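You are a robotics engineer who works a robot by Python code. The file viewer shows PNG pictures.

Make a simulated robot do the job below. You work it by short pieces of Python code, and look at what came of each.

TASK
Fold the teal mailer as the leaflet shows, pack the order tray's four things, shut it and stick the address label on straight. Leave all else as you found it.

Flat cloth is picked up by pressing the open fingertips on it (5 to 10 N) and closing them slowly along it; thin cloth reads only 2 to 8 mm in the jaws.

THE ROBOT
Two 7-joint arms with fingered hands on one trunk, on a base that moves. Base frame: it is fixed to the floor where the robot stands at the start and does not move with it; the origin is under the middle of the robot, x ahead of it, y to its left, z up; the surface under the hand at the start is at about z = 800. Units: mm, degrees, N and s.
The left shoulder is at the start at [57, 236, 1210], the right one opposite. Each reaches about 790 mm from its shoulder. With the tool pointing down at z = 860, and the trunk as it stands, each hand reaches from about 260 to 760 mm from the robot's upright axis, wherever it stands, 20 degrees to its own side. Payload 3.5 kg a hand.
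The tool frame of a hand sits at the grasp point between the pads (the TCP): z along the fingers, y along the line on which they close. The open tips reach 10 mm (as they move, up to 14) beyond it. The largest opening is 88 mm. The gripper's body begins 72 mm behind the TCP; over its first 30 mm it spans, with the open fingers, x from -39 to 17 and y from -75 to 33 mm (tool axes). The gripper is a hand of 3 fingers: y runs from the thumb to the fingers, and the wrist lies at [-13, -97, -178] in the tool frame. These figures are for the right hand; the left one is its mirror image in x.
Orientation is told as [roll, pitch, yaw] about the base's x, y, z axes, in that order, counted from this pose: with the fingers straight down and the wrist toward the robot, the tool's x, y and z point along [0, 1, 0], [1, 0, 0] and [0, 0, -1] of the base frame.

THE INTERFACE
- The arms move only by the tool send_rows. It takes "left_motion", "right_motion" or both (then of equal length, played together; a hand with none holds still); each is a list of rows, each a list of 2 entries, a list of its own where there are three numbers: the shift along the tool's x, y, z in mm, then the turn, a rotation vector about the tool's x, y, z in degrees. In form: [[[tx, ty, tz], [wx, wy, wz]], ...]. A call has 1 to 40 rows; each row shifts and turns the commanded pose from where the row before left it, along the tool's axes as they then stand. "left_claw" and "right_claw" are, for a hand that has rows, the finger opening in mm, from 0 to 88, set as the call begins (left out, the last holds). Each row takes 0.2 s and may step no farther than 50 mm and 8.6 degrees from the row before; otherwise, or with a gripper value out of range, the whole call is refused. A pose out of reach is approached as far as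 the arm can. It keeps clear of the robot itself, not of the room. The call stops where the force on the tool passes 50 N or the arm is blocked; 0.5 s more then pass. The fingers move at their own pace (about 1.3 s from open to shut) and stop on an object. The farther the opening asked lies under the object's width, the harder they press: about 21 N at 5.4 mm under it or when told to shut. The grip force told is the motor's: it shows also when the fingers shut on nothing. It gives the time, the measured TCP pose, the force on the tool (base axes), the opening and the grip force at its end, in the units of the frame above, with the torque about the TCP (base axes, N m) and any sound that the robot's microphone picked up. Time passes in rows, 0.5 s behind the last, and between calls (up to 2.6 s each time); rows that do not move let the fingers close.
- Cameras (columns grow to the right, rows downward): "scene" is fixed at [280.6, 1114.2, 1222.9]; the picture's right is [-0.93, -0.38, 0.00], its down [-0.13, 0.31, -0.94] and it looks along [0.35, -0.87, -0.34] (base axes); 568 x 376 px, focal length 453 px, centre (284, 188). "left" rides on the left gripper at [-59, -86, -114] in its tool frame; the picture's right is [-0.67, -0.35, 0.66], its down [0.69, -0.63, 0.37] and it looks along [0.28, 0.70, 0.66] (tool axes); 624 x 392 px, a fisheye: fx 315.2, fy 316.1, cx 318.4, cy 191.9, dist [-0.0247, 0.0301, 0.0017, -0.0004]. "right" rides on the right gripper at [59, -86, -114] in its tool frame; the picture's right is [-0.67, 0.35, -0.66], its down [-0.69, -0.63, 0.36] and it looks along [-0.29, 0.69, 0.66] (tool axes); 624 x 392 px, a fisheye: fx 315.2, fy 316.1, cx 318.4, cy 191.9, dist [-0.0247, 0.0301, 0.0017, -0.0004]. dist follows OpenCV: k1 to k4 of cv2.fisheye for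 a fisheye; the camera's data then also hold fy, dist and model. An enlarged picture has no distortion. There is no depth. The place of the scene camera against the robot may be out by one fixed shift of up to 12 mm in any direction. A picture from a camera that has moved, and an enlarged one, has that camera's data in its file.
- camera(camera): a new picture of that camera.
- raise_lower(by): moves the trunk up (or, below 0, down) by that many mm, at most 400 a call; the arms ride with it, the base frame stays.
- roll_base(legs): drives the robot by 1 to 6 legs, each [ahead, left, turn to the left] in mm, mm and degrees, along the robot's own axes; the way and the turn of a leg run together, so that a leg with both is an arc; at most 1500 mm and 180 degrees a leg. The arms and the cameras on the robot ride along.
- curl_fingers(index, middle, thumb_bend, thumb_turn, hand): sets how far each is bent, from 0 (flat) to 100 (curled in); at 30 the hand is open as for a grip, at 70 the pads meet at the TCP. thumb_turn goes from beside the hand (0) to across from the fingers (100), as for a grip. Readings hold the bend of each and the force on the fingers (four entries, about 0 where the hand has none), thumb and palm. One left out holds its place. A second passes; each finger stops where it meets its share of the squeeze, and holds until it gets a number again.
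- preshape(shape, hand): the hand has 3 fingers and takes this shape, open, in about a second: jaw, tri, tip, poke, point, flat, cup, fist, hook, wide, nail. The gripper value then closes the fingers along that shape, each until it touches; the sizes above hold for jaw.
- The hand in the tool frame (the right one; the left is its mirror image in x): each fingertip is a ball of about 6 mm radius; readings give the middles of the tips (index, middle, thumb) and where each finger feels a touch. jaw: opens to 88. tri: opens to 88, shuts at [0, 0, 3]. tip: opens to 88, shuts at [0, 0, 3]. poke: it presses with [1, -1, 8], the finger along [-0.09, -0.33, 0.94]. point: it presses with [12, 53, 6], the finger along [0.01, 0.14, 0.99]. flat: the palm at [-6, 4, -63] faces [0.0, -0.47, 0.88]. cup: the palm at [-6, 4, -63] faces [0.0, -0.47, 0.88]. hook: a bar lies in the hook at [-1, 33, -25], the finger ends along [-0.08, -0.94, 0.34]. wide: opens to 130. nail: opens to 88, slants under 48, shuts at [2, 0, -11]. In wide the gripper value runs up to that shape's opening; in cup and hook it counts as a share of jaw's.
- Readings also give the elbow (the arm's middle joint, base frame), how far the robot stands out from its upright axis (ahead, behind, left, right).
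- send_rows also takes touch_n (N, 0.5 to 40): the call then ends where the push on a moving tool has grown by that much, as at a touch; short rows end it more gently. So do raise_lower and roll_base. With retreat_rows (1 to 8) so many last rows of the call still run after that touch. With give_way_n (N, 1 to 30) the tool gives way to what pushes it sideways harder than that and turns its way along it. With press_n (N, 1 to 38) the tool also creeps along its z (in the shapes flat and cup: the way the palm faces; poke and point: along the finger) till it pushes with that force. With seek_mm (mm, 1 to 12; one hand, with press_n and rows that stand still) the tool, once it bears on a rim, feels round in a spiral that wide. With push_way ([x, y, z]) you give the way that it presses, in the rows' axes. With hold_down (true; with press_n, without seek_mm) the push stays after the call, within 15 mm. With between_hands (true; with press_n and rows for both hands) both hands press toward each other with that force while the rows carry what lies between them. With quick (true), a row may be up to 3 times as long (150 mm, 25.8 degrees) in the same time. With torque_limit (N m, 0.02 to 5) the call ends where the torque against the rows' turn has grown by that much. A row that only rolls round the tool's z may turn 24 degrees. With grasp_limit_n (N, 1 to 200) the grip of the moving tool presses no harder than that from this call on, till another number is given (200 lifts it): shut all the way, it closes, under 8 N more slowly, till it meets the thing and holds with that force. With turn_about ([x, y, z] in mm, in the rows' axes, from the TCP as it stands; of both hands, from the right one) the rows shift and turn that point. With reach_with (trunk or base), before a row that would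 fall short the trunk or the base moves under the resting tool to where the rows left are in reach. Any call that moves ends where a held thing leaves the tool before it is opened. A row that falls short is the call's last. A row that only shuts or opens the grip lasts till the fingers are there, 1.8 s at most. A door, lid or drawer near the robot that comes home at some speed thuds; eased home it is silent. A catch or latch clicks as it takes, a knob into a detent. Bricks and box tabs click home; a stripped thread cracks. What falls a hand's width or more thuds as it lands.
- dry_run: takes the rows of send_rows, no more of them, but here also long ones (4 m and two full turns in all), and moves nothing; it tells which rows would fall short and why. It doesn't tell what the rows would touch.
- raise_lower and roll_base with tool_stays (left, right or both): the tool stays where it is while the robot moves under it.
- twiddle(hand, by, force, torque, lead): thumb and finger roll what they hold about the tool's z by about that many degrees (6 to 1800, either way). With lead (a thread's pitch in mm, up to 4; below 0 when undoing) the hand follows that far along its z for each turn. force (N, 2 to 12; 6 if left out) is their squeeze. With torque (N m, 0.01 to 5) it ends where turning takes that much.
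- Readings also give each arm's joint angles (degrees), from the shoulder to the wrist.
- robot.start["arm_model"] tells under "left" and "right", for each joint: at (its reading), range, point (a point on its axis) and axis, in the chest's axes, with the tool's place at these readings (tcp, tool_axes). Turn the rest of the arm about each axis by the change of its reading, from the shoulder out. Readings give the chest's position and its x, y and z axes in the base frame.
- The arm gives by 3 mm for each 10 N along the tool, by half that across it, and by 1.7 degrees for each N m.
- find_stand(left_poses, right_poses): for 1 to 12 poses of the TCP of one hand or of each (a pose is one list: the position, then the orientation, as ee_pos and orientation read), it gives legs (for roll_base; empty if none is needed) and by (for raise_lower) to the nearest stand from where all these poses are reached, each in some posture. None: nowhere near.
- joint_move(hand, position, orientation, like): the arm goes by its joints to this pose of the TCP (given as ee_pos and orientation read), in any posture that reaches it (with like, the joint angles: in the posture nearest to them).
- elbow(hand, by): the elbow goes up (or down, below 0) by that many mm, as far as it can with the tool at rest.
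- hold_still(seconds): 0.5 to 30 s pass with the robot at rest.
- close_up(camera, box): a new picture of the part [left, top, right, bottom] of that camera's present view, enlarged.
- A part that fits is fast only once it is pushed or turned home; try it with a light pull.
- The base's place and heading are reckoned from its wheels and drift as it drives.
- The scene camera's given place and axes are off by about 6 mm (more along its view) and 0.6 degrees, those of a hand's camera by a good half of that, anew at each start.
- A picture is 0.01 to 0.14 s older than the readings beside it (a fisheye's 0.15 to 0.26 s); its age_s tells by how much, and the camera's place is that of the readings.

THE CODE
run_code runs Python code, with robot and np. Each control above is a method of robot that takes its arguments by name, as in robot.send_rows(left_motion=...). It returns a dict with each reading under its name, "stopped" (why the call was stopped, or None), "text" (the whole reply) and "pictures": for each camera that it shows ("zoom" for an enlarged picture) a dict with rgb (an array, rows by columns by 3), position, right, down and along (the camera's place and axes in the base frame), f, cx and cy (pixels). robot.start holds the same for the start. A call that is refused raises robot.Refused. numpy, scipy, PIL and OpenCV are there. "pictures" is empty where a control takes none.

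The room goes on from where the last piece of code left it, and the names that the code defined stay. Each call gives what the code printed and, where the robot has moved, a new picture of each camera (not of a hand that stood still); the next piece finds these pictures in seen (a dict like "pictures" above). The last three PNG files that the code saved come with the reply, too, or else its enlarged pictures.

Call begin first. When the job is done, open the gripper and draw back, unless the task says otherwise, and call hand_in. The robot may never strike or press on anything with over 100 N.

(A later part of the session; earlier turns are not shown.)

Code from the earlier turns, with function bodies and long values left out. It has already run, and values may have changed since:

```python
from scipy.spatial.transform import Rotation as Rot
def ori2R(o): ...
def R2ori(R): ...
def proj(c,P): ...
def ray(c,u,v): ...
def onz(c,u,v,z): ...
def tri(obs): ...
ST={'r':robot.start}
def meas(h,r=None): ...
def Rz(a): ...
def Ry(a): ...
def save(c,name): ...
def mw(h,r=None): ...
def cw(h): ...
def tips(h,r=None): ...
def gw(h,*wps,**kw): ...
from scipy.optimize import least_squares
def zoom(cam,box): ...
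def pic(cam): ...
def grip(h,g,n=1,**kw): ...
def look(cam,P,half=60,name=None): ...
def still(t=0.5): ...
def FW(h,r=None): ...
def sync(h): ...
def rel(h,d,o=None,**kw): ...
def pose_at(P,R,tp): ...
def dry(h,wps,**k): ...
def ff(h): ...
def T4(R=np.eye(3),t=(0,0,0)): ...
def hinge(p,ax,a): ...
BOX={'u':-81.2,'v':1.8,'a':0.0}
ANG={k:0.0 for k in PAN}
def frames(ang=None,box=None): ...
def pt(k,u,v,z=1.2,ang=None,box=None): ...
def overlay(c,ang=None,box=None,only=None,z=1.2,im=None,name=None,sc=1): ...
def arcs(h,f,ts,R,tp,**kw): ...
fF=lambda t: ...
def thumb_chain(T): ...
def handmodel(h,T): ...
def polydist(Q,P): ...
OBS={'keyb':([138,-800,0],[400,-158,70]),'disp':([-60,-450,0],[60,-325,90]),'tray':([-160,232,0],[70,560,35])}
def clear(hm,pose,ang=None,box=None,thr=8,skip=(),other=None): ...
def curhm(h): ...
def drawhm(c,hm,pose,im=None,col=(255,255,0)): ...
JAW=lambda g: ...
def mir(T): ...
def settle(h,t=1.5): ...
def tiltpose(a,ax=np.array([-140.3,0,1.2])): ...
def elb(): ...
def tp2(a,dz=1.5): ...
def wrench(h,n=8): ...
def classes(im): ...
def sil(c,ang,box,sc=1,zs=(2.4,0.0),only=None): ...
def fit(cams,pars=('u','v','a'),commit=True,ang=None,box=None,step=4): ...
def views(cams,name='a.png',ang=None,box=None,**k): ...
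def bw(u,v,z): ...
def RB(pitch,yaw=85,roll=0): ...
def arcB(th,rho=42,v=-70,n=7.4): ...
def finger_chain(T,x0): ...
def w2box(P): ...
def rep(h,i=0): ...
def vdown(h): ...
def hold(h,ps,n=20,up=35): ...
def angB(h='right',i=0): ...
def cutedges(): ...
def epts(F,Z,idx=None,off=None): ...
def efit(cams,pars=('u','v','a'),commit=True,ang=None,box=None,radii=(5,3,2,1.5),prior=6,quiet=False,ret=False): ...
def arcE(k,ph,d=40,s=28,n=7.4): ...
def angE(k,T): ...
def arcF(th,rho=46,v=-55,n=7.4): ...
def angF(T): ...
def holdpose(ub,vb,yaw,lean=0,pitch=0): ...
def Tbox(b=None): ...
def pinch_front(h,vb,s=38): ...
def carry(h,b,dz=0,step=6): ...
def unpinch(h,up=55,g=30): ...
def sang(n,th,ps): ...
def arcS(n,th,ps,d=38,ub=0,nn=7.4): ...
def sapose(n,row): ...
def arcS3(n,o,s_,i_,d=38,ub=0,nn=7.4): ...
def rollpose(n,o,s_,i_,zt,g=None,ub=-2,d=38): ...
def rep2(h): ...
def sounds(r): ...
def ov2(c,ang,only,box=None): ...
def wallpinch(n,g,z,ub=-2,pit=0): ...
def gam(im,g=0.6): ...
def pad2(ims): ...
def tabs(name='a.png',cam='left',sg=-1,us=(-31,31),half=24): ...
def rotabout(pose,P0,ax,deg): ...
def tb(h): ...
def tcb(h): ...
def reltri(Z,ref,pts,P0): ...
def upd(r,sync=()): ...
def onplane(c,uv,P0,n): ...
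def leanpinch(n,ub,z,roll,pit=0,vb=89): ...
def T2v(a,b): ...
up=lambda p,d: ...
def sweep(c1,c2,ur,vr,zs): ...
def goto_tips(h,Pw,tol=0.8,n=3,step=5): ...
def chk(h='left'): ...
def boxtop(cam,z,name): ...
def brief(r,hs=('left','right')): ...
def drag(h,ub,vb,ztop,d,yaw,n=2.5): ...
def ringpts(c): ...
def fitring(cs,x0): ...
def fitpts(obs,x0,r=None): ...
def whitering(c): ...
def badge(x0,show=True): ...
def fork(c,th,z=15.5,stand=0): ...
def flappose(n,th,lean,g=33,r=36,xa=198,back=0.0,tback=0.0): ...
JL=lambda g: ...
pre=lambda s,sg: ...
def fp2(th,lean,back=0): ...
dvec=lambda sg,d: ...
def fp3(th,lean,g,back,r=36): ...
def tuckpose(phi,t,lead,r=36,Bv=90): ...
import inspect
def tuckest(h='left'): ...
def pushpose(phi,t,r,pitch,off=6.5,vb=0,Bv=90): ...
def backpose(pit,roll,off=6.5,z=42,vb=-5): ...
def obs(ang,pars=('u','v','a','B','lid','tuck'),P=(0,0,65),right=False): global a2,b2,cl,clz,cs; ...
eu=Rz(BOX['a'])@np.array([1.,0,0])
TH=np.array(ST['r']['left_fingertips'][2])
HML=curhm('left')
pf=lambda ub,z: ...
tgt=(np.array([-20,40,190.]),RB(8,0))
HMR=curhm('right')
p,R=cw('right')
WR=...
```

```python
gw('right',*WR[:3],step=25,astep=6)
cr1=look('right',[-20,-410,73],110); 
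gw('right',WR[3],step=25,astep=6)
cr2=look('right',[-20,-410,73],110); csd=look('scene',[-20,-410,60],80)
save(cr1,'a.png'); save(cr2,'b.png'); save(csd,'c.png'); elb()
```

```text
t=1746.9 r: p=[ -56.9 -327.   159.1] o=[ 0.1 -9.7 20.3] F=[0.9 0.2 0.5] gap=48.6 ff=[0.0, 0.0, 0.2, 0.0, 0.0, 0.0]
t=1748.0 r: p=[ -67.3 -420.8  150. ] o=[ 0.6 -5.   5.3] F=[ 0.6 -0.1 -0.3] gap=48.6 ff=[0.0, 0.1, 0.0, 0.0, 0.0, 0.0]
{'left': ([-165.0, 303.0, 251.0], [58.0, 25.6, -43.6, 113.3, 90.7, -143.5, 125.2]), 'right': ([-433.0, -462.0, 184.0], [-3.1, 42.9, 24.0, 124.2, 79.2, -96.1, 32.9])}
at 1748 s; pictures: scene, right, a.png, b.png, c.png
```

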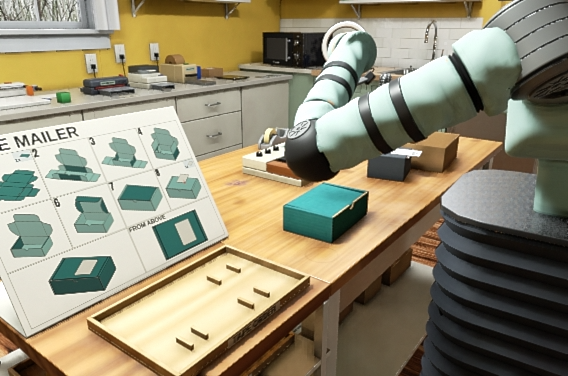

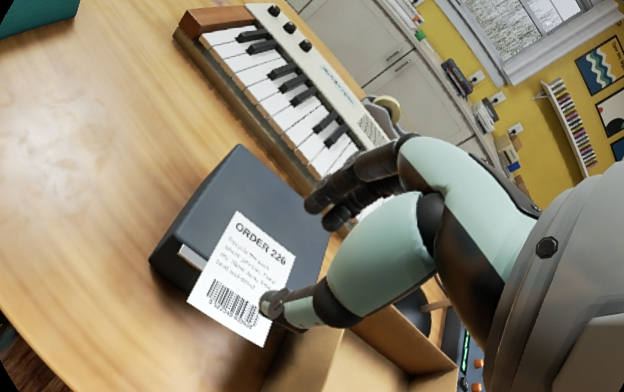

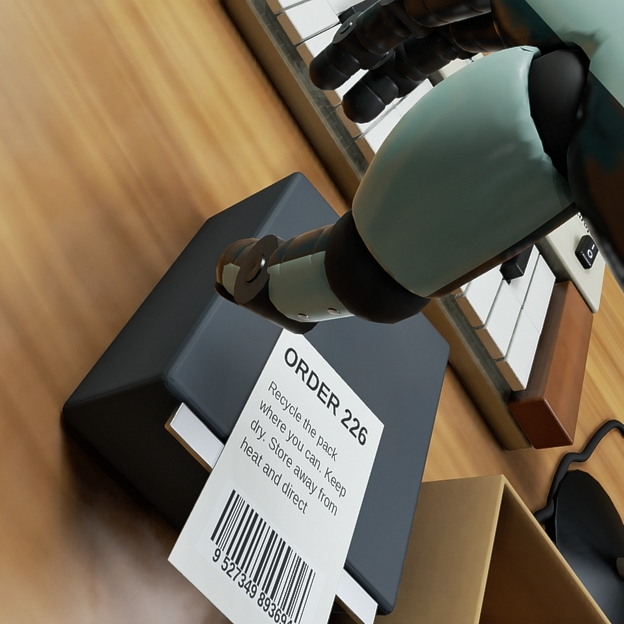

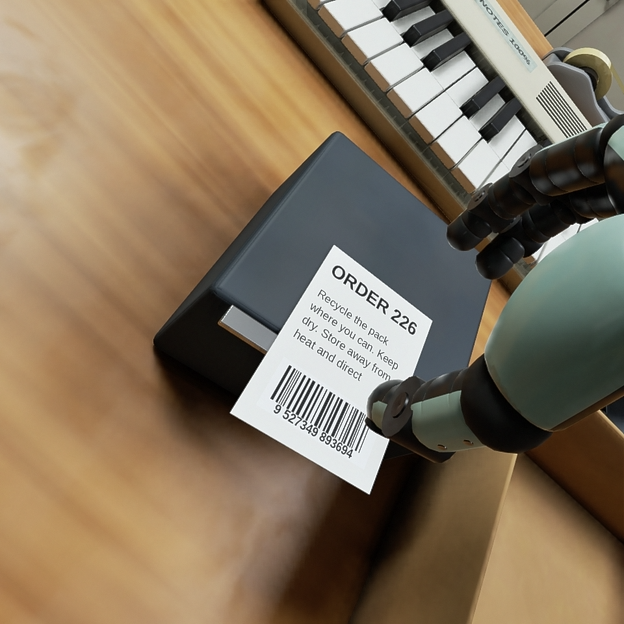

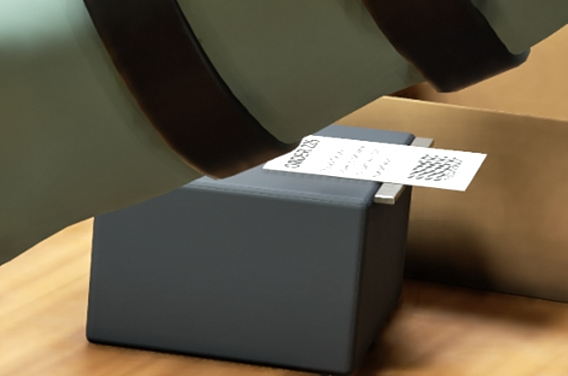

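```python
Lc={'TL':tri([(cr2,333,245),(csd,263,168)]),'TR':tri([(cr2,432,320),(cr1,384,425)]),'BL':tri([(cr2,230,412.5),(cr1,168,559.5),(csd,464,190)]),'BR':tri([(cr2,369.5,493.5),(csd,488,153.5)]),'BL2':tri([(cr2,230,412.5),(cr1,168,559.5)]),
 'bar':tri([(cr2,219,322),(cr1,166,427),(csd,393,198)])}
for k,v in Lc.items(): print(k,np.round(v[0],1),v[1])
for z in (72,74,76):
    Q=np.array([onz(cr2,*q,z) for q in [(333,245),(432,320),(369.5,493.5),(230,412.5)]]); print(z,Q.round(1).tolist(),np.linalg.norm(Q-np.roll(Q,1,0),axis=1).round(1))
z=zoom('scene',[380,135,430,168]); save(z,'a.png')
print(pic('right')['rgb'].shape); save(look('right',[-70,-460,60],170),'b.png')
```

```text
TL [ -17.9 -389.6   73. ] [np.float64(0.9), np.float64(0.9)]
TR [   5.1 -455.    59.6] [np.float64(1.1), np.float64(1.1)]
BL [ -97.  -402.2   73.6] [np.float64(1.8), np.float64(1.6), np.float64(1.0)]
BR [ -86.7 -462.9   74.1] [np.float64(1.0), np.float64(1.0)]
BL2 [ -93.6 -405.3   63.8] [np.float64(0.8), np.float64(0.8)]
bar [ -76.9 -378.    72.2] [np.float64(2.0), np.float64(1.9), np.float64(1.3)]
72 [[-18.2, -389.8, 72.0], [-6.9, -449.6, 72.0], [-86.8, -464.0, 72.0], [-97.5, -403.9, 72.0]] [80.6 60.9 81.1 61. ]
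74 [[-19.7, -389.6, 74.0], [-8.6, -448.8, 74.0], [-87.6, -463.0, 74.0], [-98.2, -403.6, 74.0]] [79.7 60.2 80.3 60.4]
76 [[-21.3, -389.4, 76.0], [-10.3, -447.9, 76.0], [-88.5, -462.0, 76.0], [-99.0, -403.2, 76.0]] [78.9 59.6 79.4 59.7]
(392, 624, 3)
at 1748 s; pictures: a.png, b.png
```

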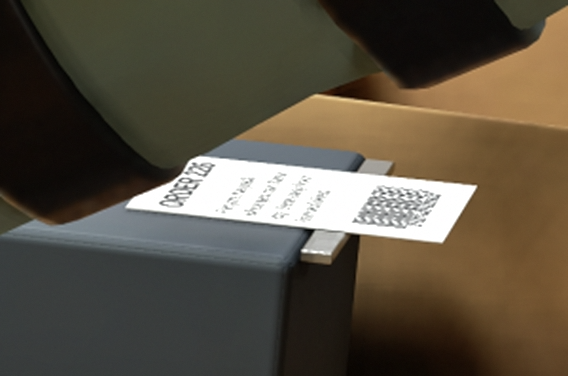

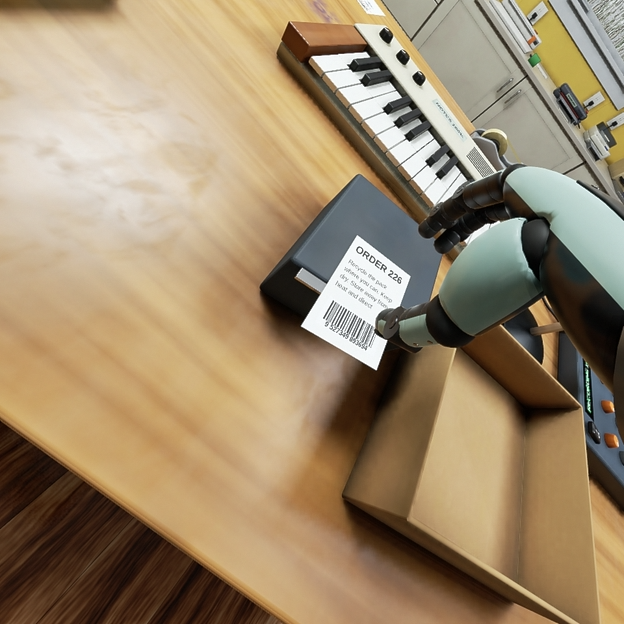

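```python
cb=look('right',[-70,-460,60],170)
c0=onz(cb,343,497,0); print('brown near-left bottom',c0.round(1))
for z in (60,80,100): print(z,onz(cb,409,519,z).round(0),onz(cb,456,348,z).round(0))
OBS['brown']=([-125,-720,0],[20,-500,90])
LQ=np.array([onz(cr2,*q,74) for q in [(333,245),(432,320),(369.5,493.5),(230,412.5)]])
NE=(LQ[2]+LQ[3])/2; FE=(LQ[0]+LQ[1])/2; dl=(FE-NE)/np.linalg.norm(FE-NE); LY=np.degrees(np.arctan2(dl[1],dl[0])); print(NE,FE,LY)
PC=[-1,0,3]
def labgrip(s,dz=0,pit=-60): return pose_at(NE+dl*s+[0,0,dz],ori2R([0,pit,LY]),PC)
hm=handmodel('right',JAW(16))
WL=[(np.array([-110,-425,140.]),ori2R([0,-35,8])),labgrip(-28,25),labgrip(-28),labgrip(11)]
for w in WL: print(np.round(w[0]),clear(hm,w,thr=25))
_=dry('right',WL)
pp=pose_at(bw(-29,-19.5,73),RB(-60,0),PC)
print(clear(handmodel('right',JAW(0)),pp,thr=12))
_=dry('right',WL+[labgrip(11,60),(np.array([-70,-200,125.]),ori2R([0,-60,5])),up(pp,40),pp,(pp[0]+[-25,0,0],pp[1])])
```

```text
brown near-left bottom [-140.1 -525.     0. ]
60 [-136. -541.   60.] [ -18. -534.   60.]
80 [-139. -524.   80.] [ -33. -518.   80.]
100 [-142. -507.  100.] [ -48. -502.  100.]
[ -92.9 -433.3   74. ] [ -14.2 -419.2   74. ] 10.176406280599265
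[-110. -425.  140.] {}
[-123. -438.  100.] {}
[-123. -438.   76.] {}
[ -85. -431.   76.] {'idx-disp': 15.9, 'midtip-disp': 5.1, 'idxtip-disp': 5.2, 'thumbtip-disp': 9.0, 'mid-disp': 18.1}
12 every row is in reach
right fingertips at the last pose, as now bent (base frame): [[406.0, -235.0, 900.0], [405.0, -250.0, 900.0], [373.0, -240.0, 847.0]]
{'thumb-F': 8.5, 'thumbtip-F': 8.5, 'thumb-lid': 9.2, 'thumbtip-lid': 5.4, 'thumb-tuck': 10.6, 'thumbtip-tuck': 10.6}
30 every row is in reach
right fingertips at the last pose, as now bent (base frame): [[499.0, 174.0, 900.0], [496.0, 159.0, 900.0], [466.0, 174.0, 847.0]]
at 1748 s; pictures: scene, 2407_zoom.png
```

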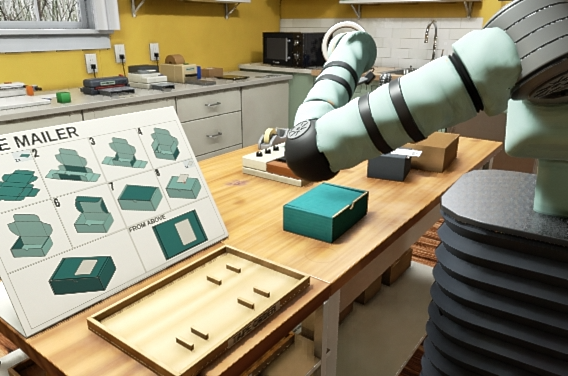

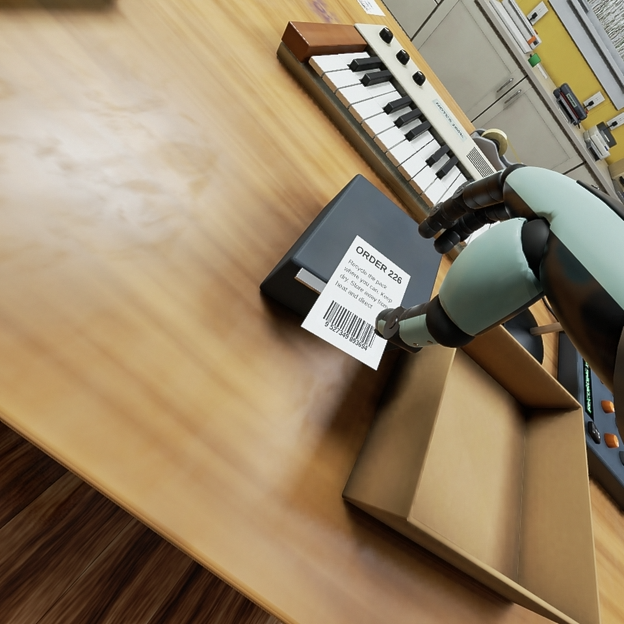

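```python
OBS['brown']=([-142,-720,0],[20,-518,85])
grip('right',16,3); sync('right'); print(ST['r']['right_fingertips'],ST['r']['right_finger_gap'])
gw('right',*WL[:2],step=15,astep=6); gw('right',labgrip(-22),step=6,touch_n=2); still(0.5); print(tips('right'))
cr3=pic('right'); cr3z=look('right',NE,60); csd=zoom('scene',[380,135,440,175])
save(cr3z,'a.png'); save(csd,'b.png')
for P in list(LQ)+list(tips('right')): print(proj(cr3z,P).round(1),proj(csd,P).round(1))
```

```text
[[5.2, 13.0, 3.1], [-8.1, 13.6, 3.5], [0.1, -15.4, 2.4]] 17.6
t=1752.9 r: p=[-123.1 -435.2  100.4] o=[ -0.4 -60.   10.7] F=[-0.1  0.4 -0.4] gap=17.6 ff=[0.0, 0.0, 0.0, 0.0, 0.1, 0.0]
t=1754.3 r: p=[-119.9 -433.8   74.6] o=[ -0.4 -59.8  10.8] F=[-0.3  0.3 -0.1] gap=17.6 ff=[0.0, 0.0, 0.0, 0.1, 0.1, 0.0]
[[-111.9 -426.9   84.4]
 [-108.8 -439.9   84.7]
 [-125.6 -434.7   60.2]]
[182.9 173.7] [114.2 171.3]
[322.5 299.8] [151.  126.9]
[422.8 365.8] [404.7 154.4]
[231.3 190.5] [375.2 200.7]
[358.2 226.3] [447.5 158.6]
[402.6 267. ] [451.2 147.1]
[317.1 357.8] [490.7 235.5]
at 1755 s; pictures: scene, right, a.png, b.png
```

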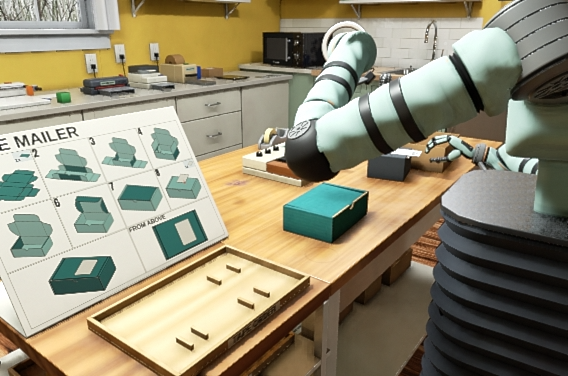

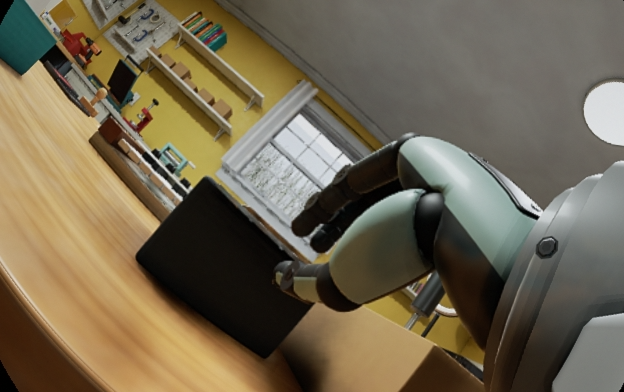

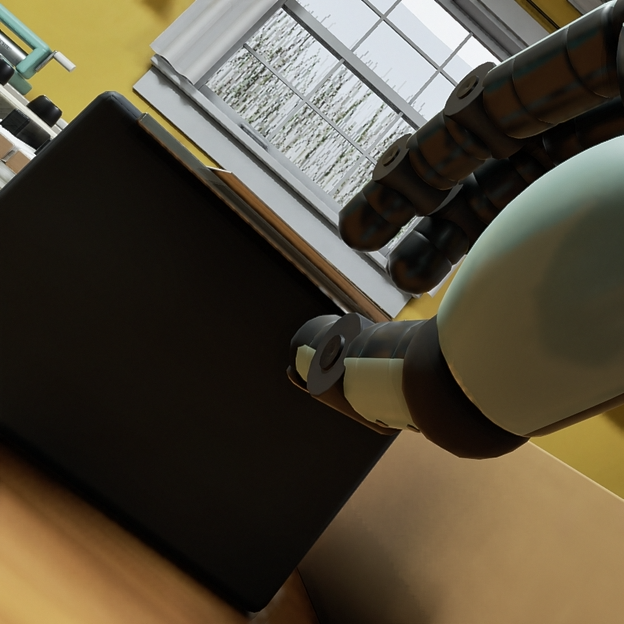

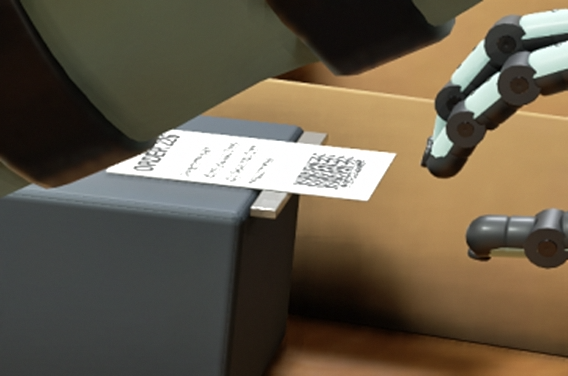

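```python
def servo(h,pose,n=3,tol=0.6,**kw):
    # correct the steady offset between commanded and measured place
    for i in range(n):
        still(0.5); e=pose[0]-mw(h)[0]; Re=pose[1]@mw(h)[1].T
        if np.linalg.norm(e)<tol and np.degrees(Rot.from_matrix(Re).magnitude())<0.3: break
        p,R=cw(h); gw(h,(p+0.8*e,Rot.from_rotvec(0.8*Rot.from_matrix(Re).as_rotvec()).as_matrix()@R),quiet=True,step=5,**kw)
    still(0.5); print('servo err',(pose[0]-mw(h)[0]).round(1),np.degrees(Rot.from_matrix(pose[1]@mw(h)[1].T).as_rotvec()).round(2))
gw('right',labgrip(-14,1.5),step=5); servo('right',labgrip(-14,1.2))
p,R=cw('right'); gw('right',(p+dl*24,R),step=4,touch_n=1.5); servo('right',labgrip(10.5,1.2)); print(tips('right'),ff('right'))
cr3z=look('right',NE,50); csd=zoom('scene',[380,135,440,175]); save(cr3z,'a.png'); save(csd,'b.png')
```

```text
t=1755.5 r: p=[-112.2 -433.2   76.5] o=[ -0.3 -59.8  10.8] F=[-0.2  0.3  0.8] gap=17.6 ff=[0.0, 0.0, 0.0, 0.0, 0.1, 0.0]
servo err [-0.   0.2  0.1] [-0.2  0.2 -0.2]
t=1760.7 r: p=[ -85.2 -430.2   76.6] o=[  0.3 -60.2  10.2] F=[ 0.6 -0.8 -1. ] gap=17.6 ff=[0.0, 0.0, 0.0, 0.1, 0.0, 0.1]
servo err [-0.8  1.3  0.2] [-0.1  0.3  0. ]
[[ -76.4 -425.5   86.3]
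 [ -73.5 -438.5   86.6]
 [ -90.  -433.    61.9]] [0. 0. 0.]
at 1764 s; pictures: scene, right, a.png, b.png
```

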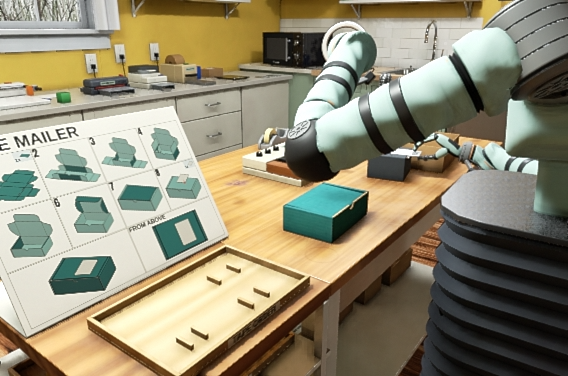

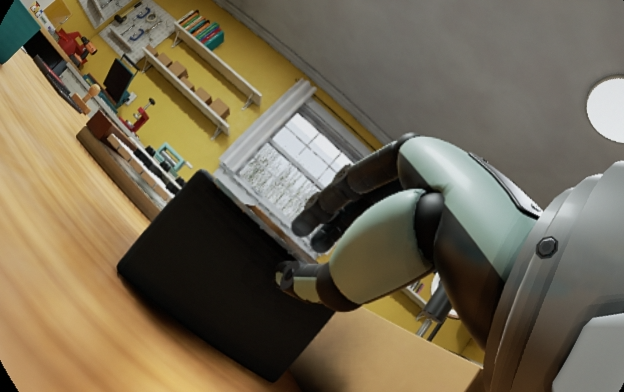

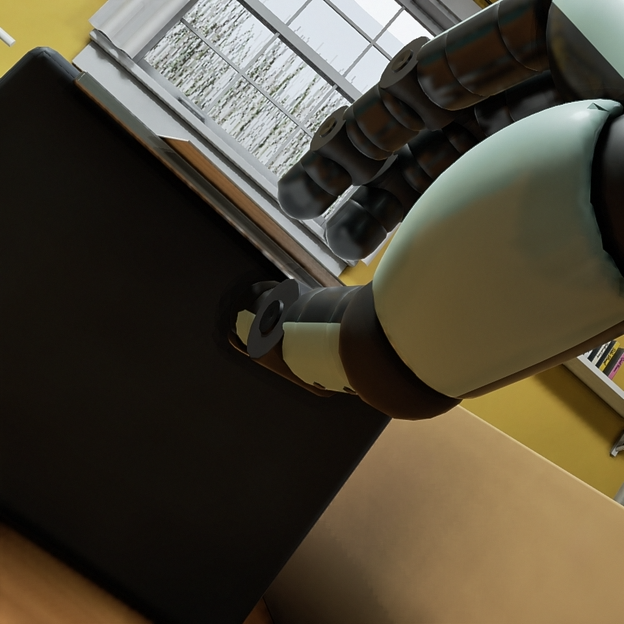

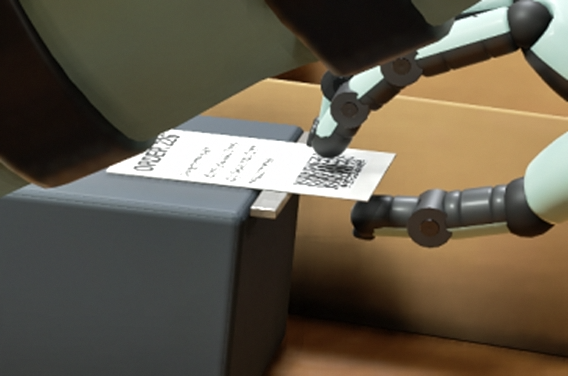

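```python
r=grip('right',0,8,grasp_limit_n=6); still(1); brief(ST['r'],('right',)); print(ST['r']['right_fingertips'],tips('right'))
cr3z=look('right',NE,50); csd=zoom('scene',[380,135,440,175]); save(cr3z,'a.png'); save(csd,'b.png')
```

```text
t=1767.8 r: p=[ -83.7 -431.    76.7] o=[ -0.  -60.4  10.2] F=[1.1 0.2 1.7] gap=1.8 ff=[3.8, 2.4, 0.0, 0.0, 4.6, 0.0] touch=[[-79.2, -425.2, 75.8], [-73.9, -441.4, 76.1], [-90.6, -432.2, 75.1]]
[[5.0, 5.1, 2.4], [-10.9, 6.2, 3.0], [0.1, -6.8, 2.5]] [[ -80.  -425.2   79.9]
 [ -76.2 -440.7   80.6]
 [ -84.9 -431.1   69.6]]
at 1768 s; pictures: scene, right, a.png, b.png
```

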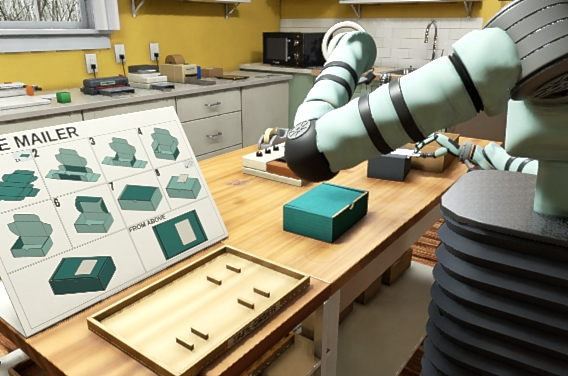

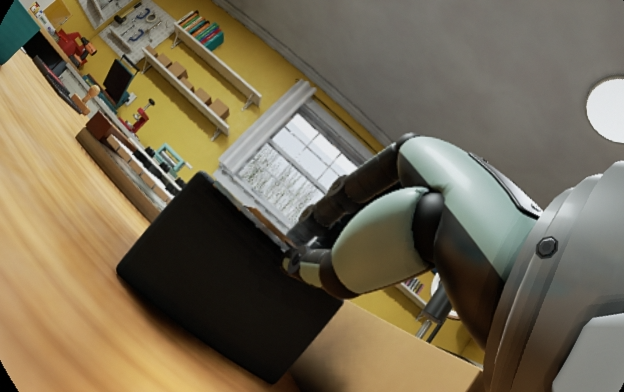

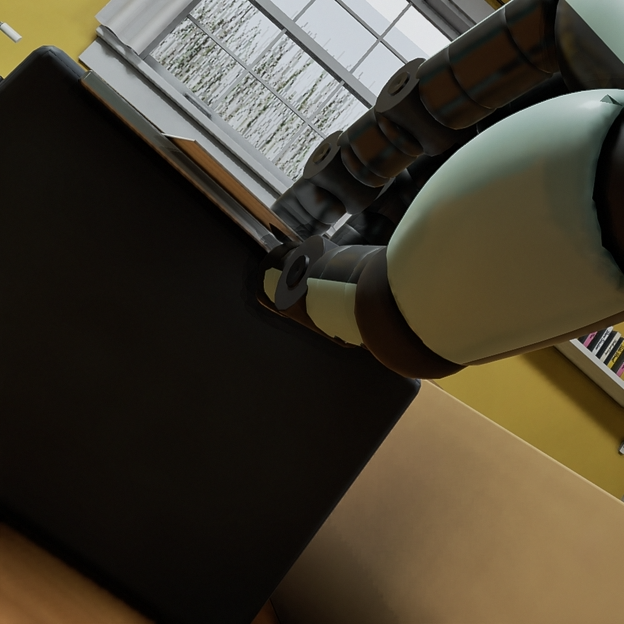

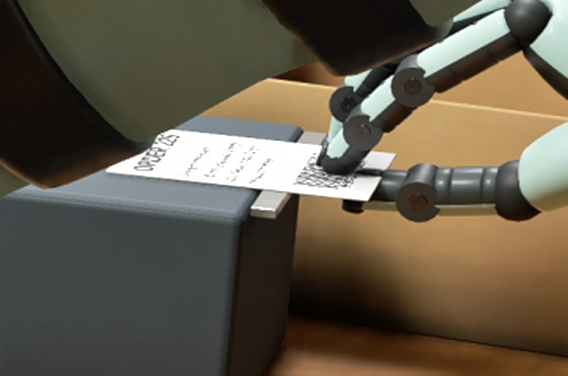

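```python
for dz in (3,3,4):
    rel('right',[0,0,dz],step=1.5,soft=True); still(0.5)
brief(ST['r'],('right',)); print(ST['r']['right_fingertips'])
cr3z=look('right',NE,50); csd=zoom('scene',[375,130,440,175]); save(cr3z,'a.png'); save(csd,'b.png')
```

```text
t=1768.4 r: p=[ -84.6 -430.6   79.3] o=[  0.3 -60.3  10.1] F=[ 0.1 -0.1 -0.1] gap=1.7 ff=[3.2, 1.9, 0.1, 0.1, 4.5, 0.1] touch=[[-80.6, -425.6, 78.2], [-77.1, -440.4, 77.8], [-89.7, -430.9, 77.0]]
t=1769.6 r: p=[ -85.5 -430.6   83.7] o=[  0.1 -60.4  10.2] F=[-0.8 -0.2  1. ] gap=1.4 ff=[3.0, 1.6, 0.1, 0.0, 4.0, 0.1] touch=[[-81.9, -424.9, 81.2], [-79.0, -440.0, 81.7], [-90.7, -431.3, 82.0]]
t=1771.0 r: p=[ -83.9 -430.    88. ] o=[  0.2 -60.3  10. ] F=[ 0.5 -0.2  1.4] gap=0.2 ff=[2.8, 1.4, 0.0, 0.0, 3.9, 0.0] touch=[[-79.7, -423.7, 86.7], [-77.6, -437.3, 87.5], [-86.3, -429.7, 86.8]]
t=1771.5 r: p=[ -83.9 -430.    88. ] o=[  0.2 -60.2  10.2] F=[-0.2  0.   0.8] gap=0.2 ff=[2.8, 1.4, 0.1, 0.0, 3.9, 0.1] touch=[[-79.3, -424.7, 87.1], [-77.1, -437.9, 86.5], [-85.9, -429.9, 87.3]]
[[5.2, 4.8, 2.7], [-8.4, 4.6, 2.8], [-0.3, -5.9, 1.2]]
at 1772 s; pictures: scene, right, a.png, b.png
```

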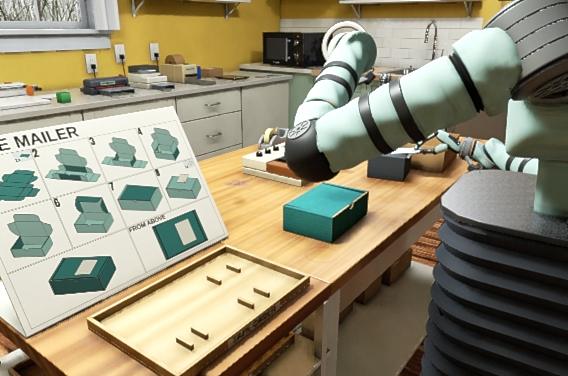

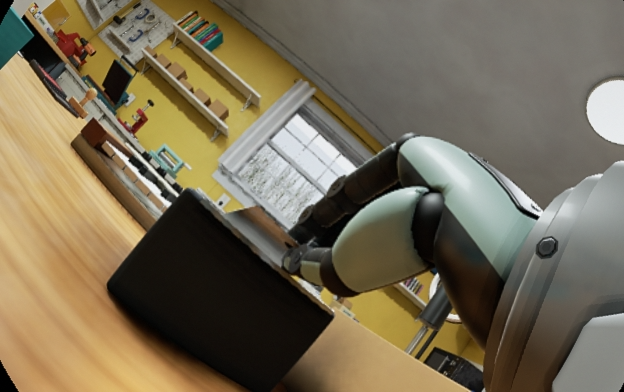

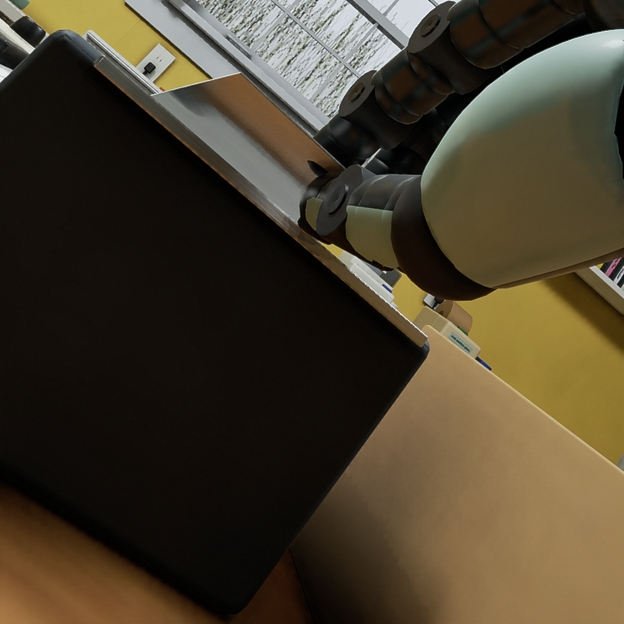

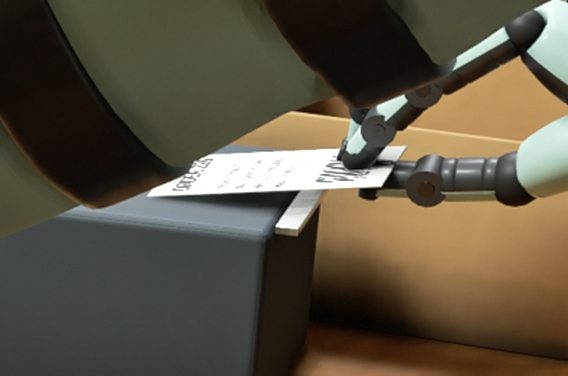

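```python
p0,R0=cw('right')
for h,fw in [(10,2.5),(20,6),(30,10)]:
    gw('right',(p0+dl*fw+[0,0,h],R0),step=3,soft=True)
csd=zoom('scene',[370,120,445,175]); save(csd,'a.png')
gw('right',(p0+dl*10+[0,0,55],R0),step=4,soft=True); still(1); brief(ST['r'],('right',)); print(ST['r']['right_fingertips'])
cr3z=look('right',mw('right')[0]+dl*25+[0,0,-15],60); csd=zoom('scene',[370,120,445,175]); save(cr3z,'b.png'); save(csd,'c.png')
```

```text
t=1772.7 r: p=[ -81.8 -429.5   97.4] o=[  0.1 -60.2   9.9] F=[-0.6 -0.4 -0.1] gap=0.0 ff=[2.8, 1.6, 0.0, 0.1, 4.3, 0.0] touch=[[-80.1, -423.7, 98.9], [-75.8, -436.8, 100.6], [-79.9, -429.2, 97.4]]
t=1773.8 r: p=[ -77.9 -429.2  106.2] o=[  0.2 -60.1  10.1] F=[-0.6  0.2 -0.7] gap=0.0 ff=[2.8, 1.5, 0.0, 0.0, 4.4, 0.1] touch=[[-76.8, -422.8, 106.9], [-72.1, -436.0, 109.7], [-75.6, -428.1, 106.6]]
t=1774.8 r: p=[ -72.5 -429.5  118. ] o=[  0.1 -60.1  10.2] F=[-0.6 -0.2 -1.1] gap=0.0 ff=[2.7, 1.6, 0.0, 0.0, 4.4, 0.0] touch=[[-71.0, -422.9, 117.9], [-67.7, -436.9, 120.7], [-70.7, -428.9, 118.7]]
t=1776.5 r: p=[ -73.9 -429.4  142.8] o=[  0.1 -60.1  10.1] F=[-0.5  0.3  0.1] gap=0.0 ff=[2.8, 1.3, 0.0, 0.0, 4.2, 0.0] touch=[[-72.9, -423.6, 143.0], [-69.3, -436.9, 145.2], [-72.5, -427.9, 144.0]]
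t=1777.5 r: p=[ -73.7 -429.2  142.8] o=[  0.2 -60.2  10.1] F=[ 0.1  0.  -0.2] gap=0.0 ff=[2.8, 1.4, 0.1, 0.0, 4.1, 0.0] touch=[[-72.5, -423.6, 143.0], [-68.6, -437.0, 145.3], [-72.7, -428.2, 143.5]]
[[5.2, 3.5, 3.1], [-8.4, 4.6, 2.8], [1.9, -5.5, 2.2]]
at 1778 s; pictures: scene, right, a.png, b.png, c.png
```

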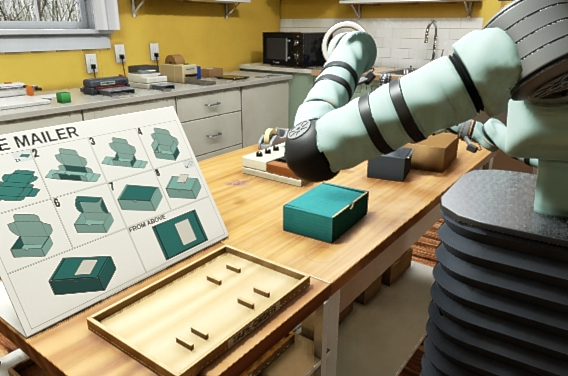

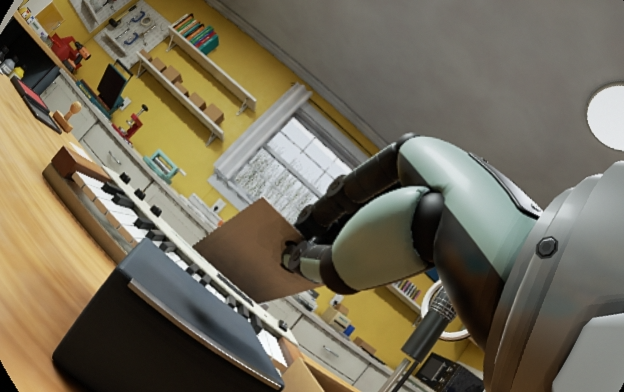

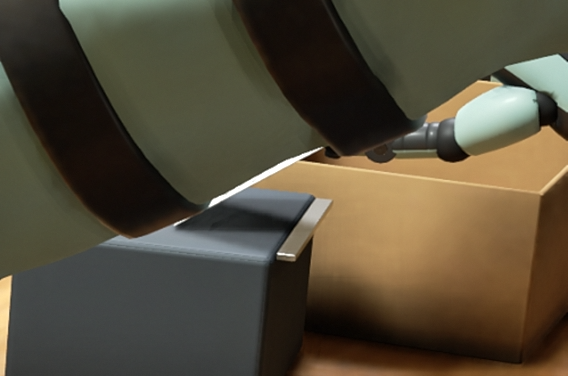

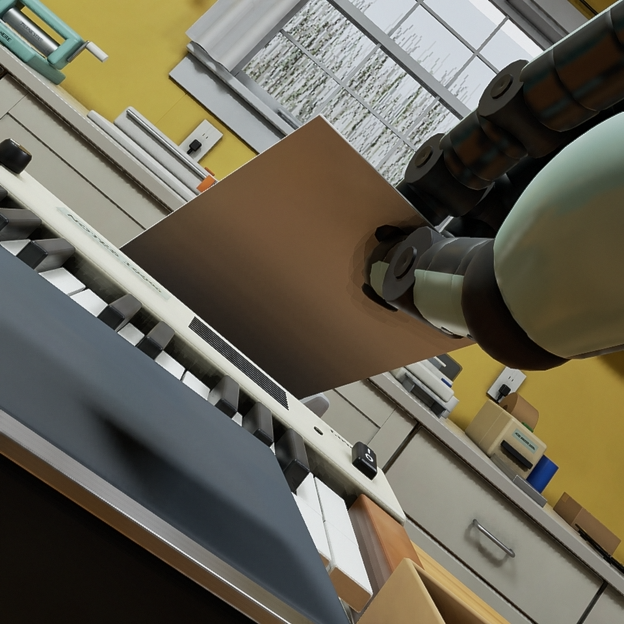

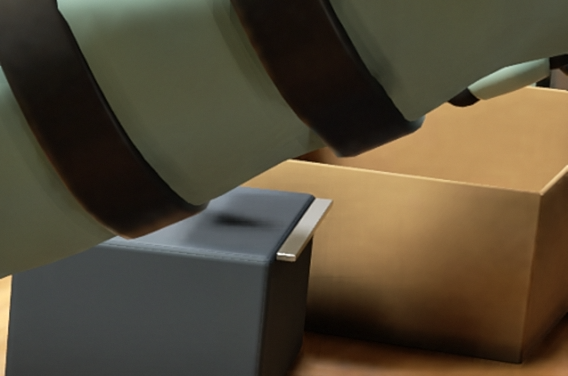

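```python
LC=np.array([[40,30,0],[40,-30,0],[-40,-30,0],[-40,30,0.]])  # far-left, far-right, near-right, near-left ; x = along label
def labfit(pts,x0,lines=(),w0=0.002):
    # pts: (cam,corner,u,v); lines: (cam,i,j,u,v)
    def res(x):
        Q=LC@Rot.from_rotvec(x[3:]).as_matrix().T+x[:3]; o=[]
        for c,i,u,v in pts: o+=list(np.cross(Q[i]-c['position'],ray(c,u,v)))
        for c,i,j,u,v in lines:
            d=ray(c,u,v); n=np.cross(Q[j]-Q[i],d); o.append((Q[i]-c['position'])@n/np.linalg.norm(n))
        return np.r_[o,(x-x0)*w0]
    s=least_squares(res,x0); return s.x[:3],Rot.from_rotvec(s.x[3:]).as_matrix(),np.abs(s.fun).max()
p,R=mw('right'); x0=np.r_[p+R@[0,0,32],Rot.from_matrix(Rz(LY)@Ry(35)).as_rotvec()]
Lp,LR,e=labfit([(cr3z,3,320,115),(cr3z,0,120,247),(cr3z,1,299,400)],x0,[(cr3z,1,2,474,343),(cr3z,3,2,432,224)])
print(Lp,Rot.from_matrix(LR).as_euler('ZYX',degrees=True),e); print((LC@LR.T+Lp).round(1))
LT=(R.T@(Lp-p),R.T@LR); print('in tool',LT[0].round(1),(LC@LT[1].T+LT[0]).round(1))
HMR=curhm('right'); HML=curhm('left')
WR=[(np.array([-75,-300,150.]),ori2R([0,-60,8])),(np.array([-70,-120,145.]),ori2R([0,-60,4])),pose_at(bw(-22,-19.5,125),RB(-60,0),PC)]
for w in WR: print(clear(HMR,w,thr=40,other=(HML,mw('left'))))
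_=dry('right',WR)
```

```text
[ -51.1 -420.1  121.3] [11.6 35.1  1.8] 0.2546176245720311
[[ -24.5 -384.    99. ]
 [ -13.5 -443.    97.5]
 [ -77.6 -456.1  143.5]
 [ -88.6 -397.2  145.1]]
in tool [  5.9 -30.2  10.5] [[ 36.5 -63.4  32. ]
 [-22.3 -69.8  22.2]
 [-24.7   2.9 -11.1]
 [ 34.1   9.3  -1.2]]
{'cam-table': -23.1, 'wrist-table': -61.0, 'wrist-disp': 38.8}
{'cam-base': 27.3, 'cam-F': 26.5, 'cam-tuck': 37.6, 'cam-feR': 27.9, 'cam-oR': 26.2, 'cam-iR': 34.3, 'cam-table': -28.1, 'wrist-table': -66.0}
{'cam-base': 15.4, 'wrist-base': 10.8, 'thenar-F': 1.5, 'thumb-F': 17.9, 'cam-F': 15.4, 'wrist-F': 8.6, 'palm-F': 24.5, 'thenar-lid': 7.6, 'thumb-lid': 20.5, 'wrist-lid': 30.9, 'palm-lid': 32.2, 'thenar-tuck': 8.0, 'thumb-tuck': 21.6, 'cam-tuck': 19.7, 'wrist-tuck': 13.7, 'palm-tuck': 30.7, 'wrist-feR': 21.1, 'palm-feR': 37.6, 'wrist-oR': 21.5, 'palm-oR': 38.4, 'wrist-sR': 38.5, 'wrist-iR': 23.3, 'palm-iR': 38.4, 'wrist-dR': 38.8, 'cam-table': -49.8, 'wrist-table': -87.6, 'palm-table': 23.6, 'idx-other': 37.9, 'idxtip-other': 33.5}
19 right hand would fall short: row 7, 8, 9, 10, 11, 12, 13, 14, 15, 16, 17, 18, 19 (row 7: the arm would meet the robot's body; short by 13.0 mm and 5.0 degrees; another posture of the arm reaches the last pose; with reach_with the robot looks for a place from which the rows are in reach)
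right fingertips at the last pose, as now bent (base frame): [[511.0, 171.0, 924.0], [509.0, 157.0, 927.0], [514.0, 165.0, 917.0]]
at 1778 s; pictures: scene
```

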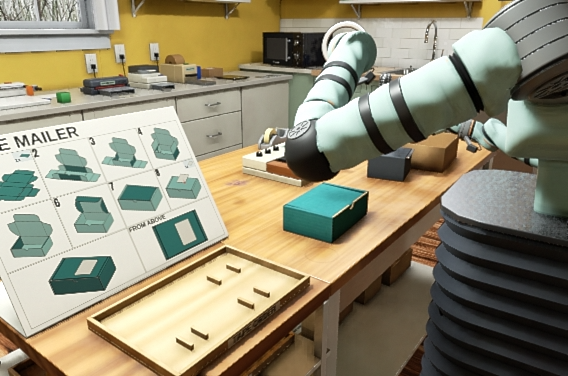

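```python
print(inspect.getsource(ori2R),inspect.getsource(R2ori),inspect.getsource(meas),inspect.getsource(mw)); print(R0)
import types
used=set()
for n,f in list(globals().items()):
    if isinstance(f,types.FunctionType) and f.__code__.co_filename.startswith('code'):
        def names(co):
            s=set(co.co_names)
            for c in co.co_consts:
                if isinstance(c,types.CodeType): s|=names(c)
            return s
        used|={x for x in names(f.__code__) if x in globals() and not callable(globals()[x]) and not isinstance(globals()[x],types.ModuleType)}
print(sorted(used))
```

```text
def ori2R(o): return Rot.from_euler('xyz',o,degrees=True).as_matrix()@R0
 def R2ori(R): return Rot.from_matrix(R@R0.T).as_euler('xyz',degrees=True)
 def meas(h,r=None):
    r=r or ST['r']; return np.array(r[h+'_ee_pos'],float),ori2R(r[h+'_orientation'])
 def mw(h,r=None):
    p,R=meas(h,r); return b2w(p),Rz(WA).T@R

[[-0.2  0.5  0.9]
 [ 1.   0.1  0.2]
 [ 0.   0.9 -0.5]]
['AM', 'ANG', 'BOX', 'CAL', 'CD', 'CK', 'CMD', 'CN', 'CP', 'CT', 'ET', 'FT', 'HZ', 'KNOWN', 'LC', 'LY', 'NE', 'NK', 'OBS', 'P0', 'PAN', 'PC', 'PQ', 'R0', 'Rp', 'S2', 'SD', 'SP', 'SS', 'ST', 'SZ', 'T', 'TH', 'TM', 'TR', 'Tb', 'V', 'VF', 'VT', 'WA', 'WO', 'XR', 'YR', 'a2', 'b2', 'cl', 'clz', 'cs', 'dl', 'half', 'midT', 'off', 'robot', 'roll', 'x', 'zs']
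at 1778 s; pictures: none, as the robot has not moved
```

```python
R0=np.array([[0,1,0],[1,0,0],[0,0,-1.]])
print(R2ori(cw('right')[1]),R2ori(mw('right')[1]),cw('right')[0],mw('right')[0],R2ori(cw('left')[1]),R2ori(mw('left')[1]))
sync('right'); 
cr3z=look('right',mw('right')[0]+dl*25+[0,0,-15],60); save(cr3z,'b.png')
HMR=curhm('right'); HML=curhm('left')
WR=[(np.array([-75,-300,150.]),ori2R([0,-60,8])),(np.array([-70,-120,145.]),ori2R([0,-60,4])),pose_at(bw(-22,-19.5,125),RB(-60,0),PC)]
for w in WR: print(clear(HMR,w,thr=40,other=(HML,mw('left'))))
_=dry('right',WR)
```

```text
[  0.6 -60.4   9.8] [  0.2 -60.2  10.1] [ -73.5 -432.   143. ] [ -73.7 -429.2  142.8] [0.  8.  1.9] [-0.2  7.7  2. ]
{}
{}
{'idx-other': 37.7, 'palm-other': 38.9}
14 every row is in reach
right fingertips at the last pose, as now bent (base frame): [[515.0, 167.0, 927.0], [512.0, 153.0, 928.0], [509.0, 164.0, 920.0]]
at 1778 s; pictures: scene, b.png
```

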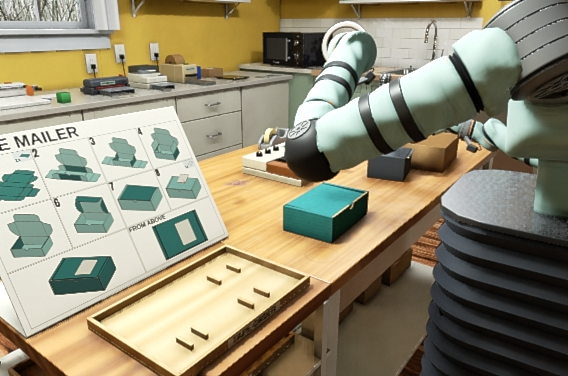

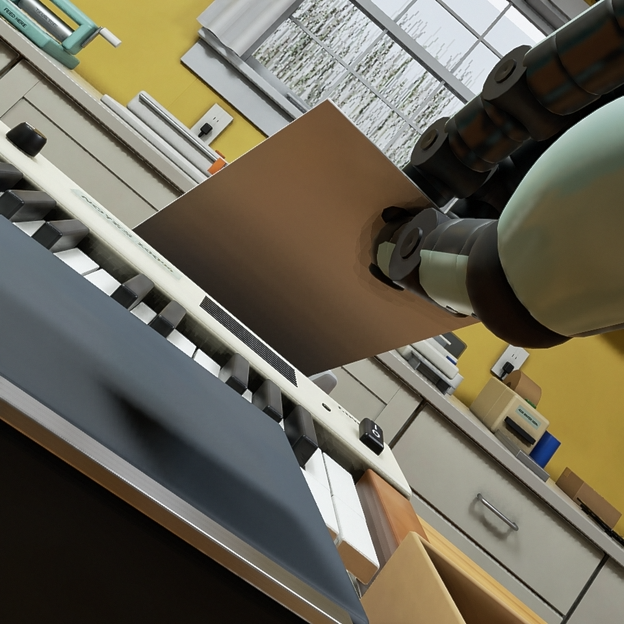

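```python
p,R=mw('right'); x0=np.r_[p+R@[0,0,32],Rot.from_matrix(Rz(LY)@Ry(35)).as_rotvec()]
Lp,LR,e=labfit([(cr3z,3,328,99),(cr3z,0,132,229),(cr3z,1,307,376)],x0,[(cr3z,1,2,481,321),(cr3z,3,2,440,207)])
print(Lp,Rot.from_matrix(LR).as_euler('ZYX',degrees=True),e); LT=(R.T@(Lp-p),R.T@LR); print('in tool',LT[0].round(1),(LC@LT[1].T+LT[0]).round(1))
gw('right',*WR,step=15,astep=3); still(1); brief(ST['r'],('right',))
clz=look('left',bw(0,-10,70),110); cs=look('scene',bw(-10,0,70),110); cr3z=look('right',mw('right')[0]+[25,0,-20],75)
save(clz,'a.png'); save(cs,'b.png'); save(gam(cr3z['rgb'],0.7),'c.png')
```

```text
[ -49.2 -418.9  124.7] [12.  35.2  1.6] 0.23649069558404948
in tool [ 5.7 -2.9 31.5] [[ 36.7  -6.3  70.7]
 [-23.3  -7.   72. ]
 [-25.2   0.5  -7.6]
 [ 34.8   1.2  -8.9]]
t=1785.0 r: p=[-53.3  -6.7 125. ] o=[ -0.6 -60.3   3.1] F=[-1.   1.5  0.5] gap=0.0 ff=[3.0, 1.5, 0.1, 0.0, 4.4, 0.1] touch=[[-50.5, -2.2, 124.0], [-50.1, -15.1, 123.5], [-52.1, -6.2, 123.5]]
t=1786.0 r: p=[-53.7  -6.6 125.1] o=[ -0.7 -60.    2.6] F=[ 0.   0.2 -0.2] gap=0.0 ff=[2.9, 1.4, 0.1, 0.1, 4.4, 0.0] touch=[[-51.8, -1.8, 123.6], [-51.0, -15.3, 123.5], [-52.0, -6.3, 123.6]]
at 1786 s; pictures: scene, right, a.png, b.png, c.png
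```

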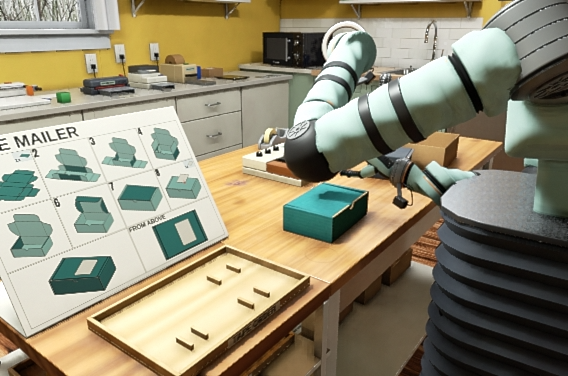

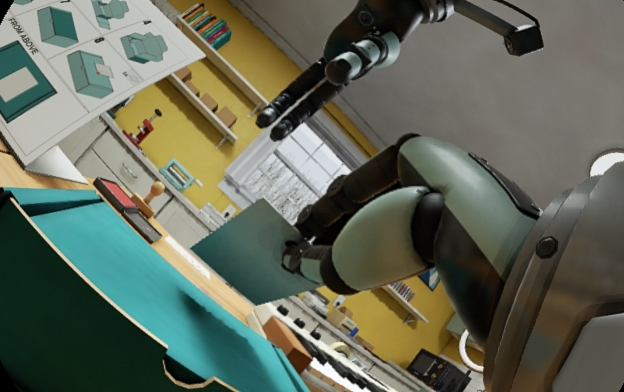

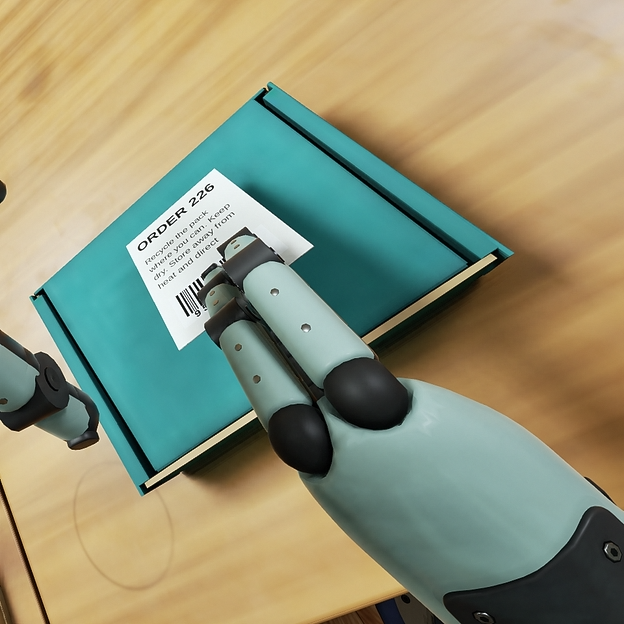

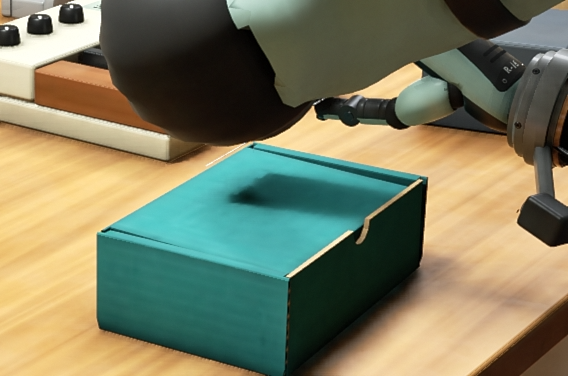

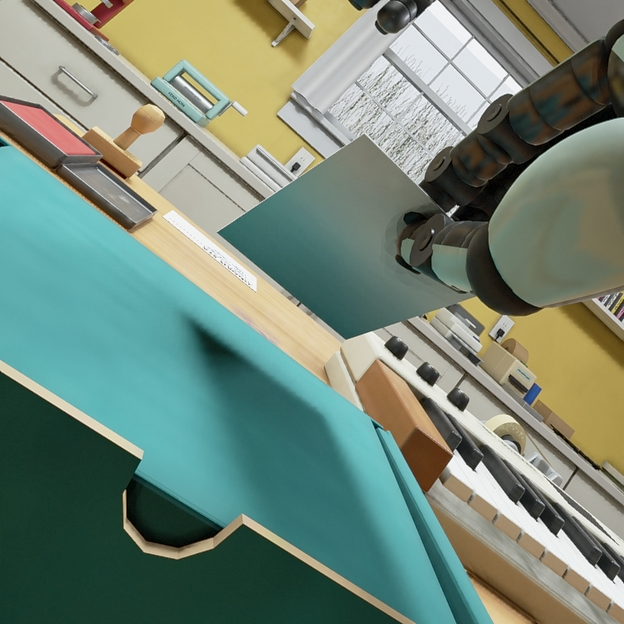

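```python
z=zoom('scene',[140,200,220,262]); save(z,'a.png'); print(z['rgb'].shape)
cr_=pic('right'); z2=zoom('right',[0,10,110,150]); save(z2,'b.png')
```

```text
(376, 568, 3)
at 1786 s; pictures: a.png, b.png
```

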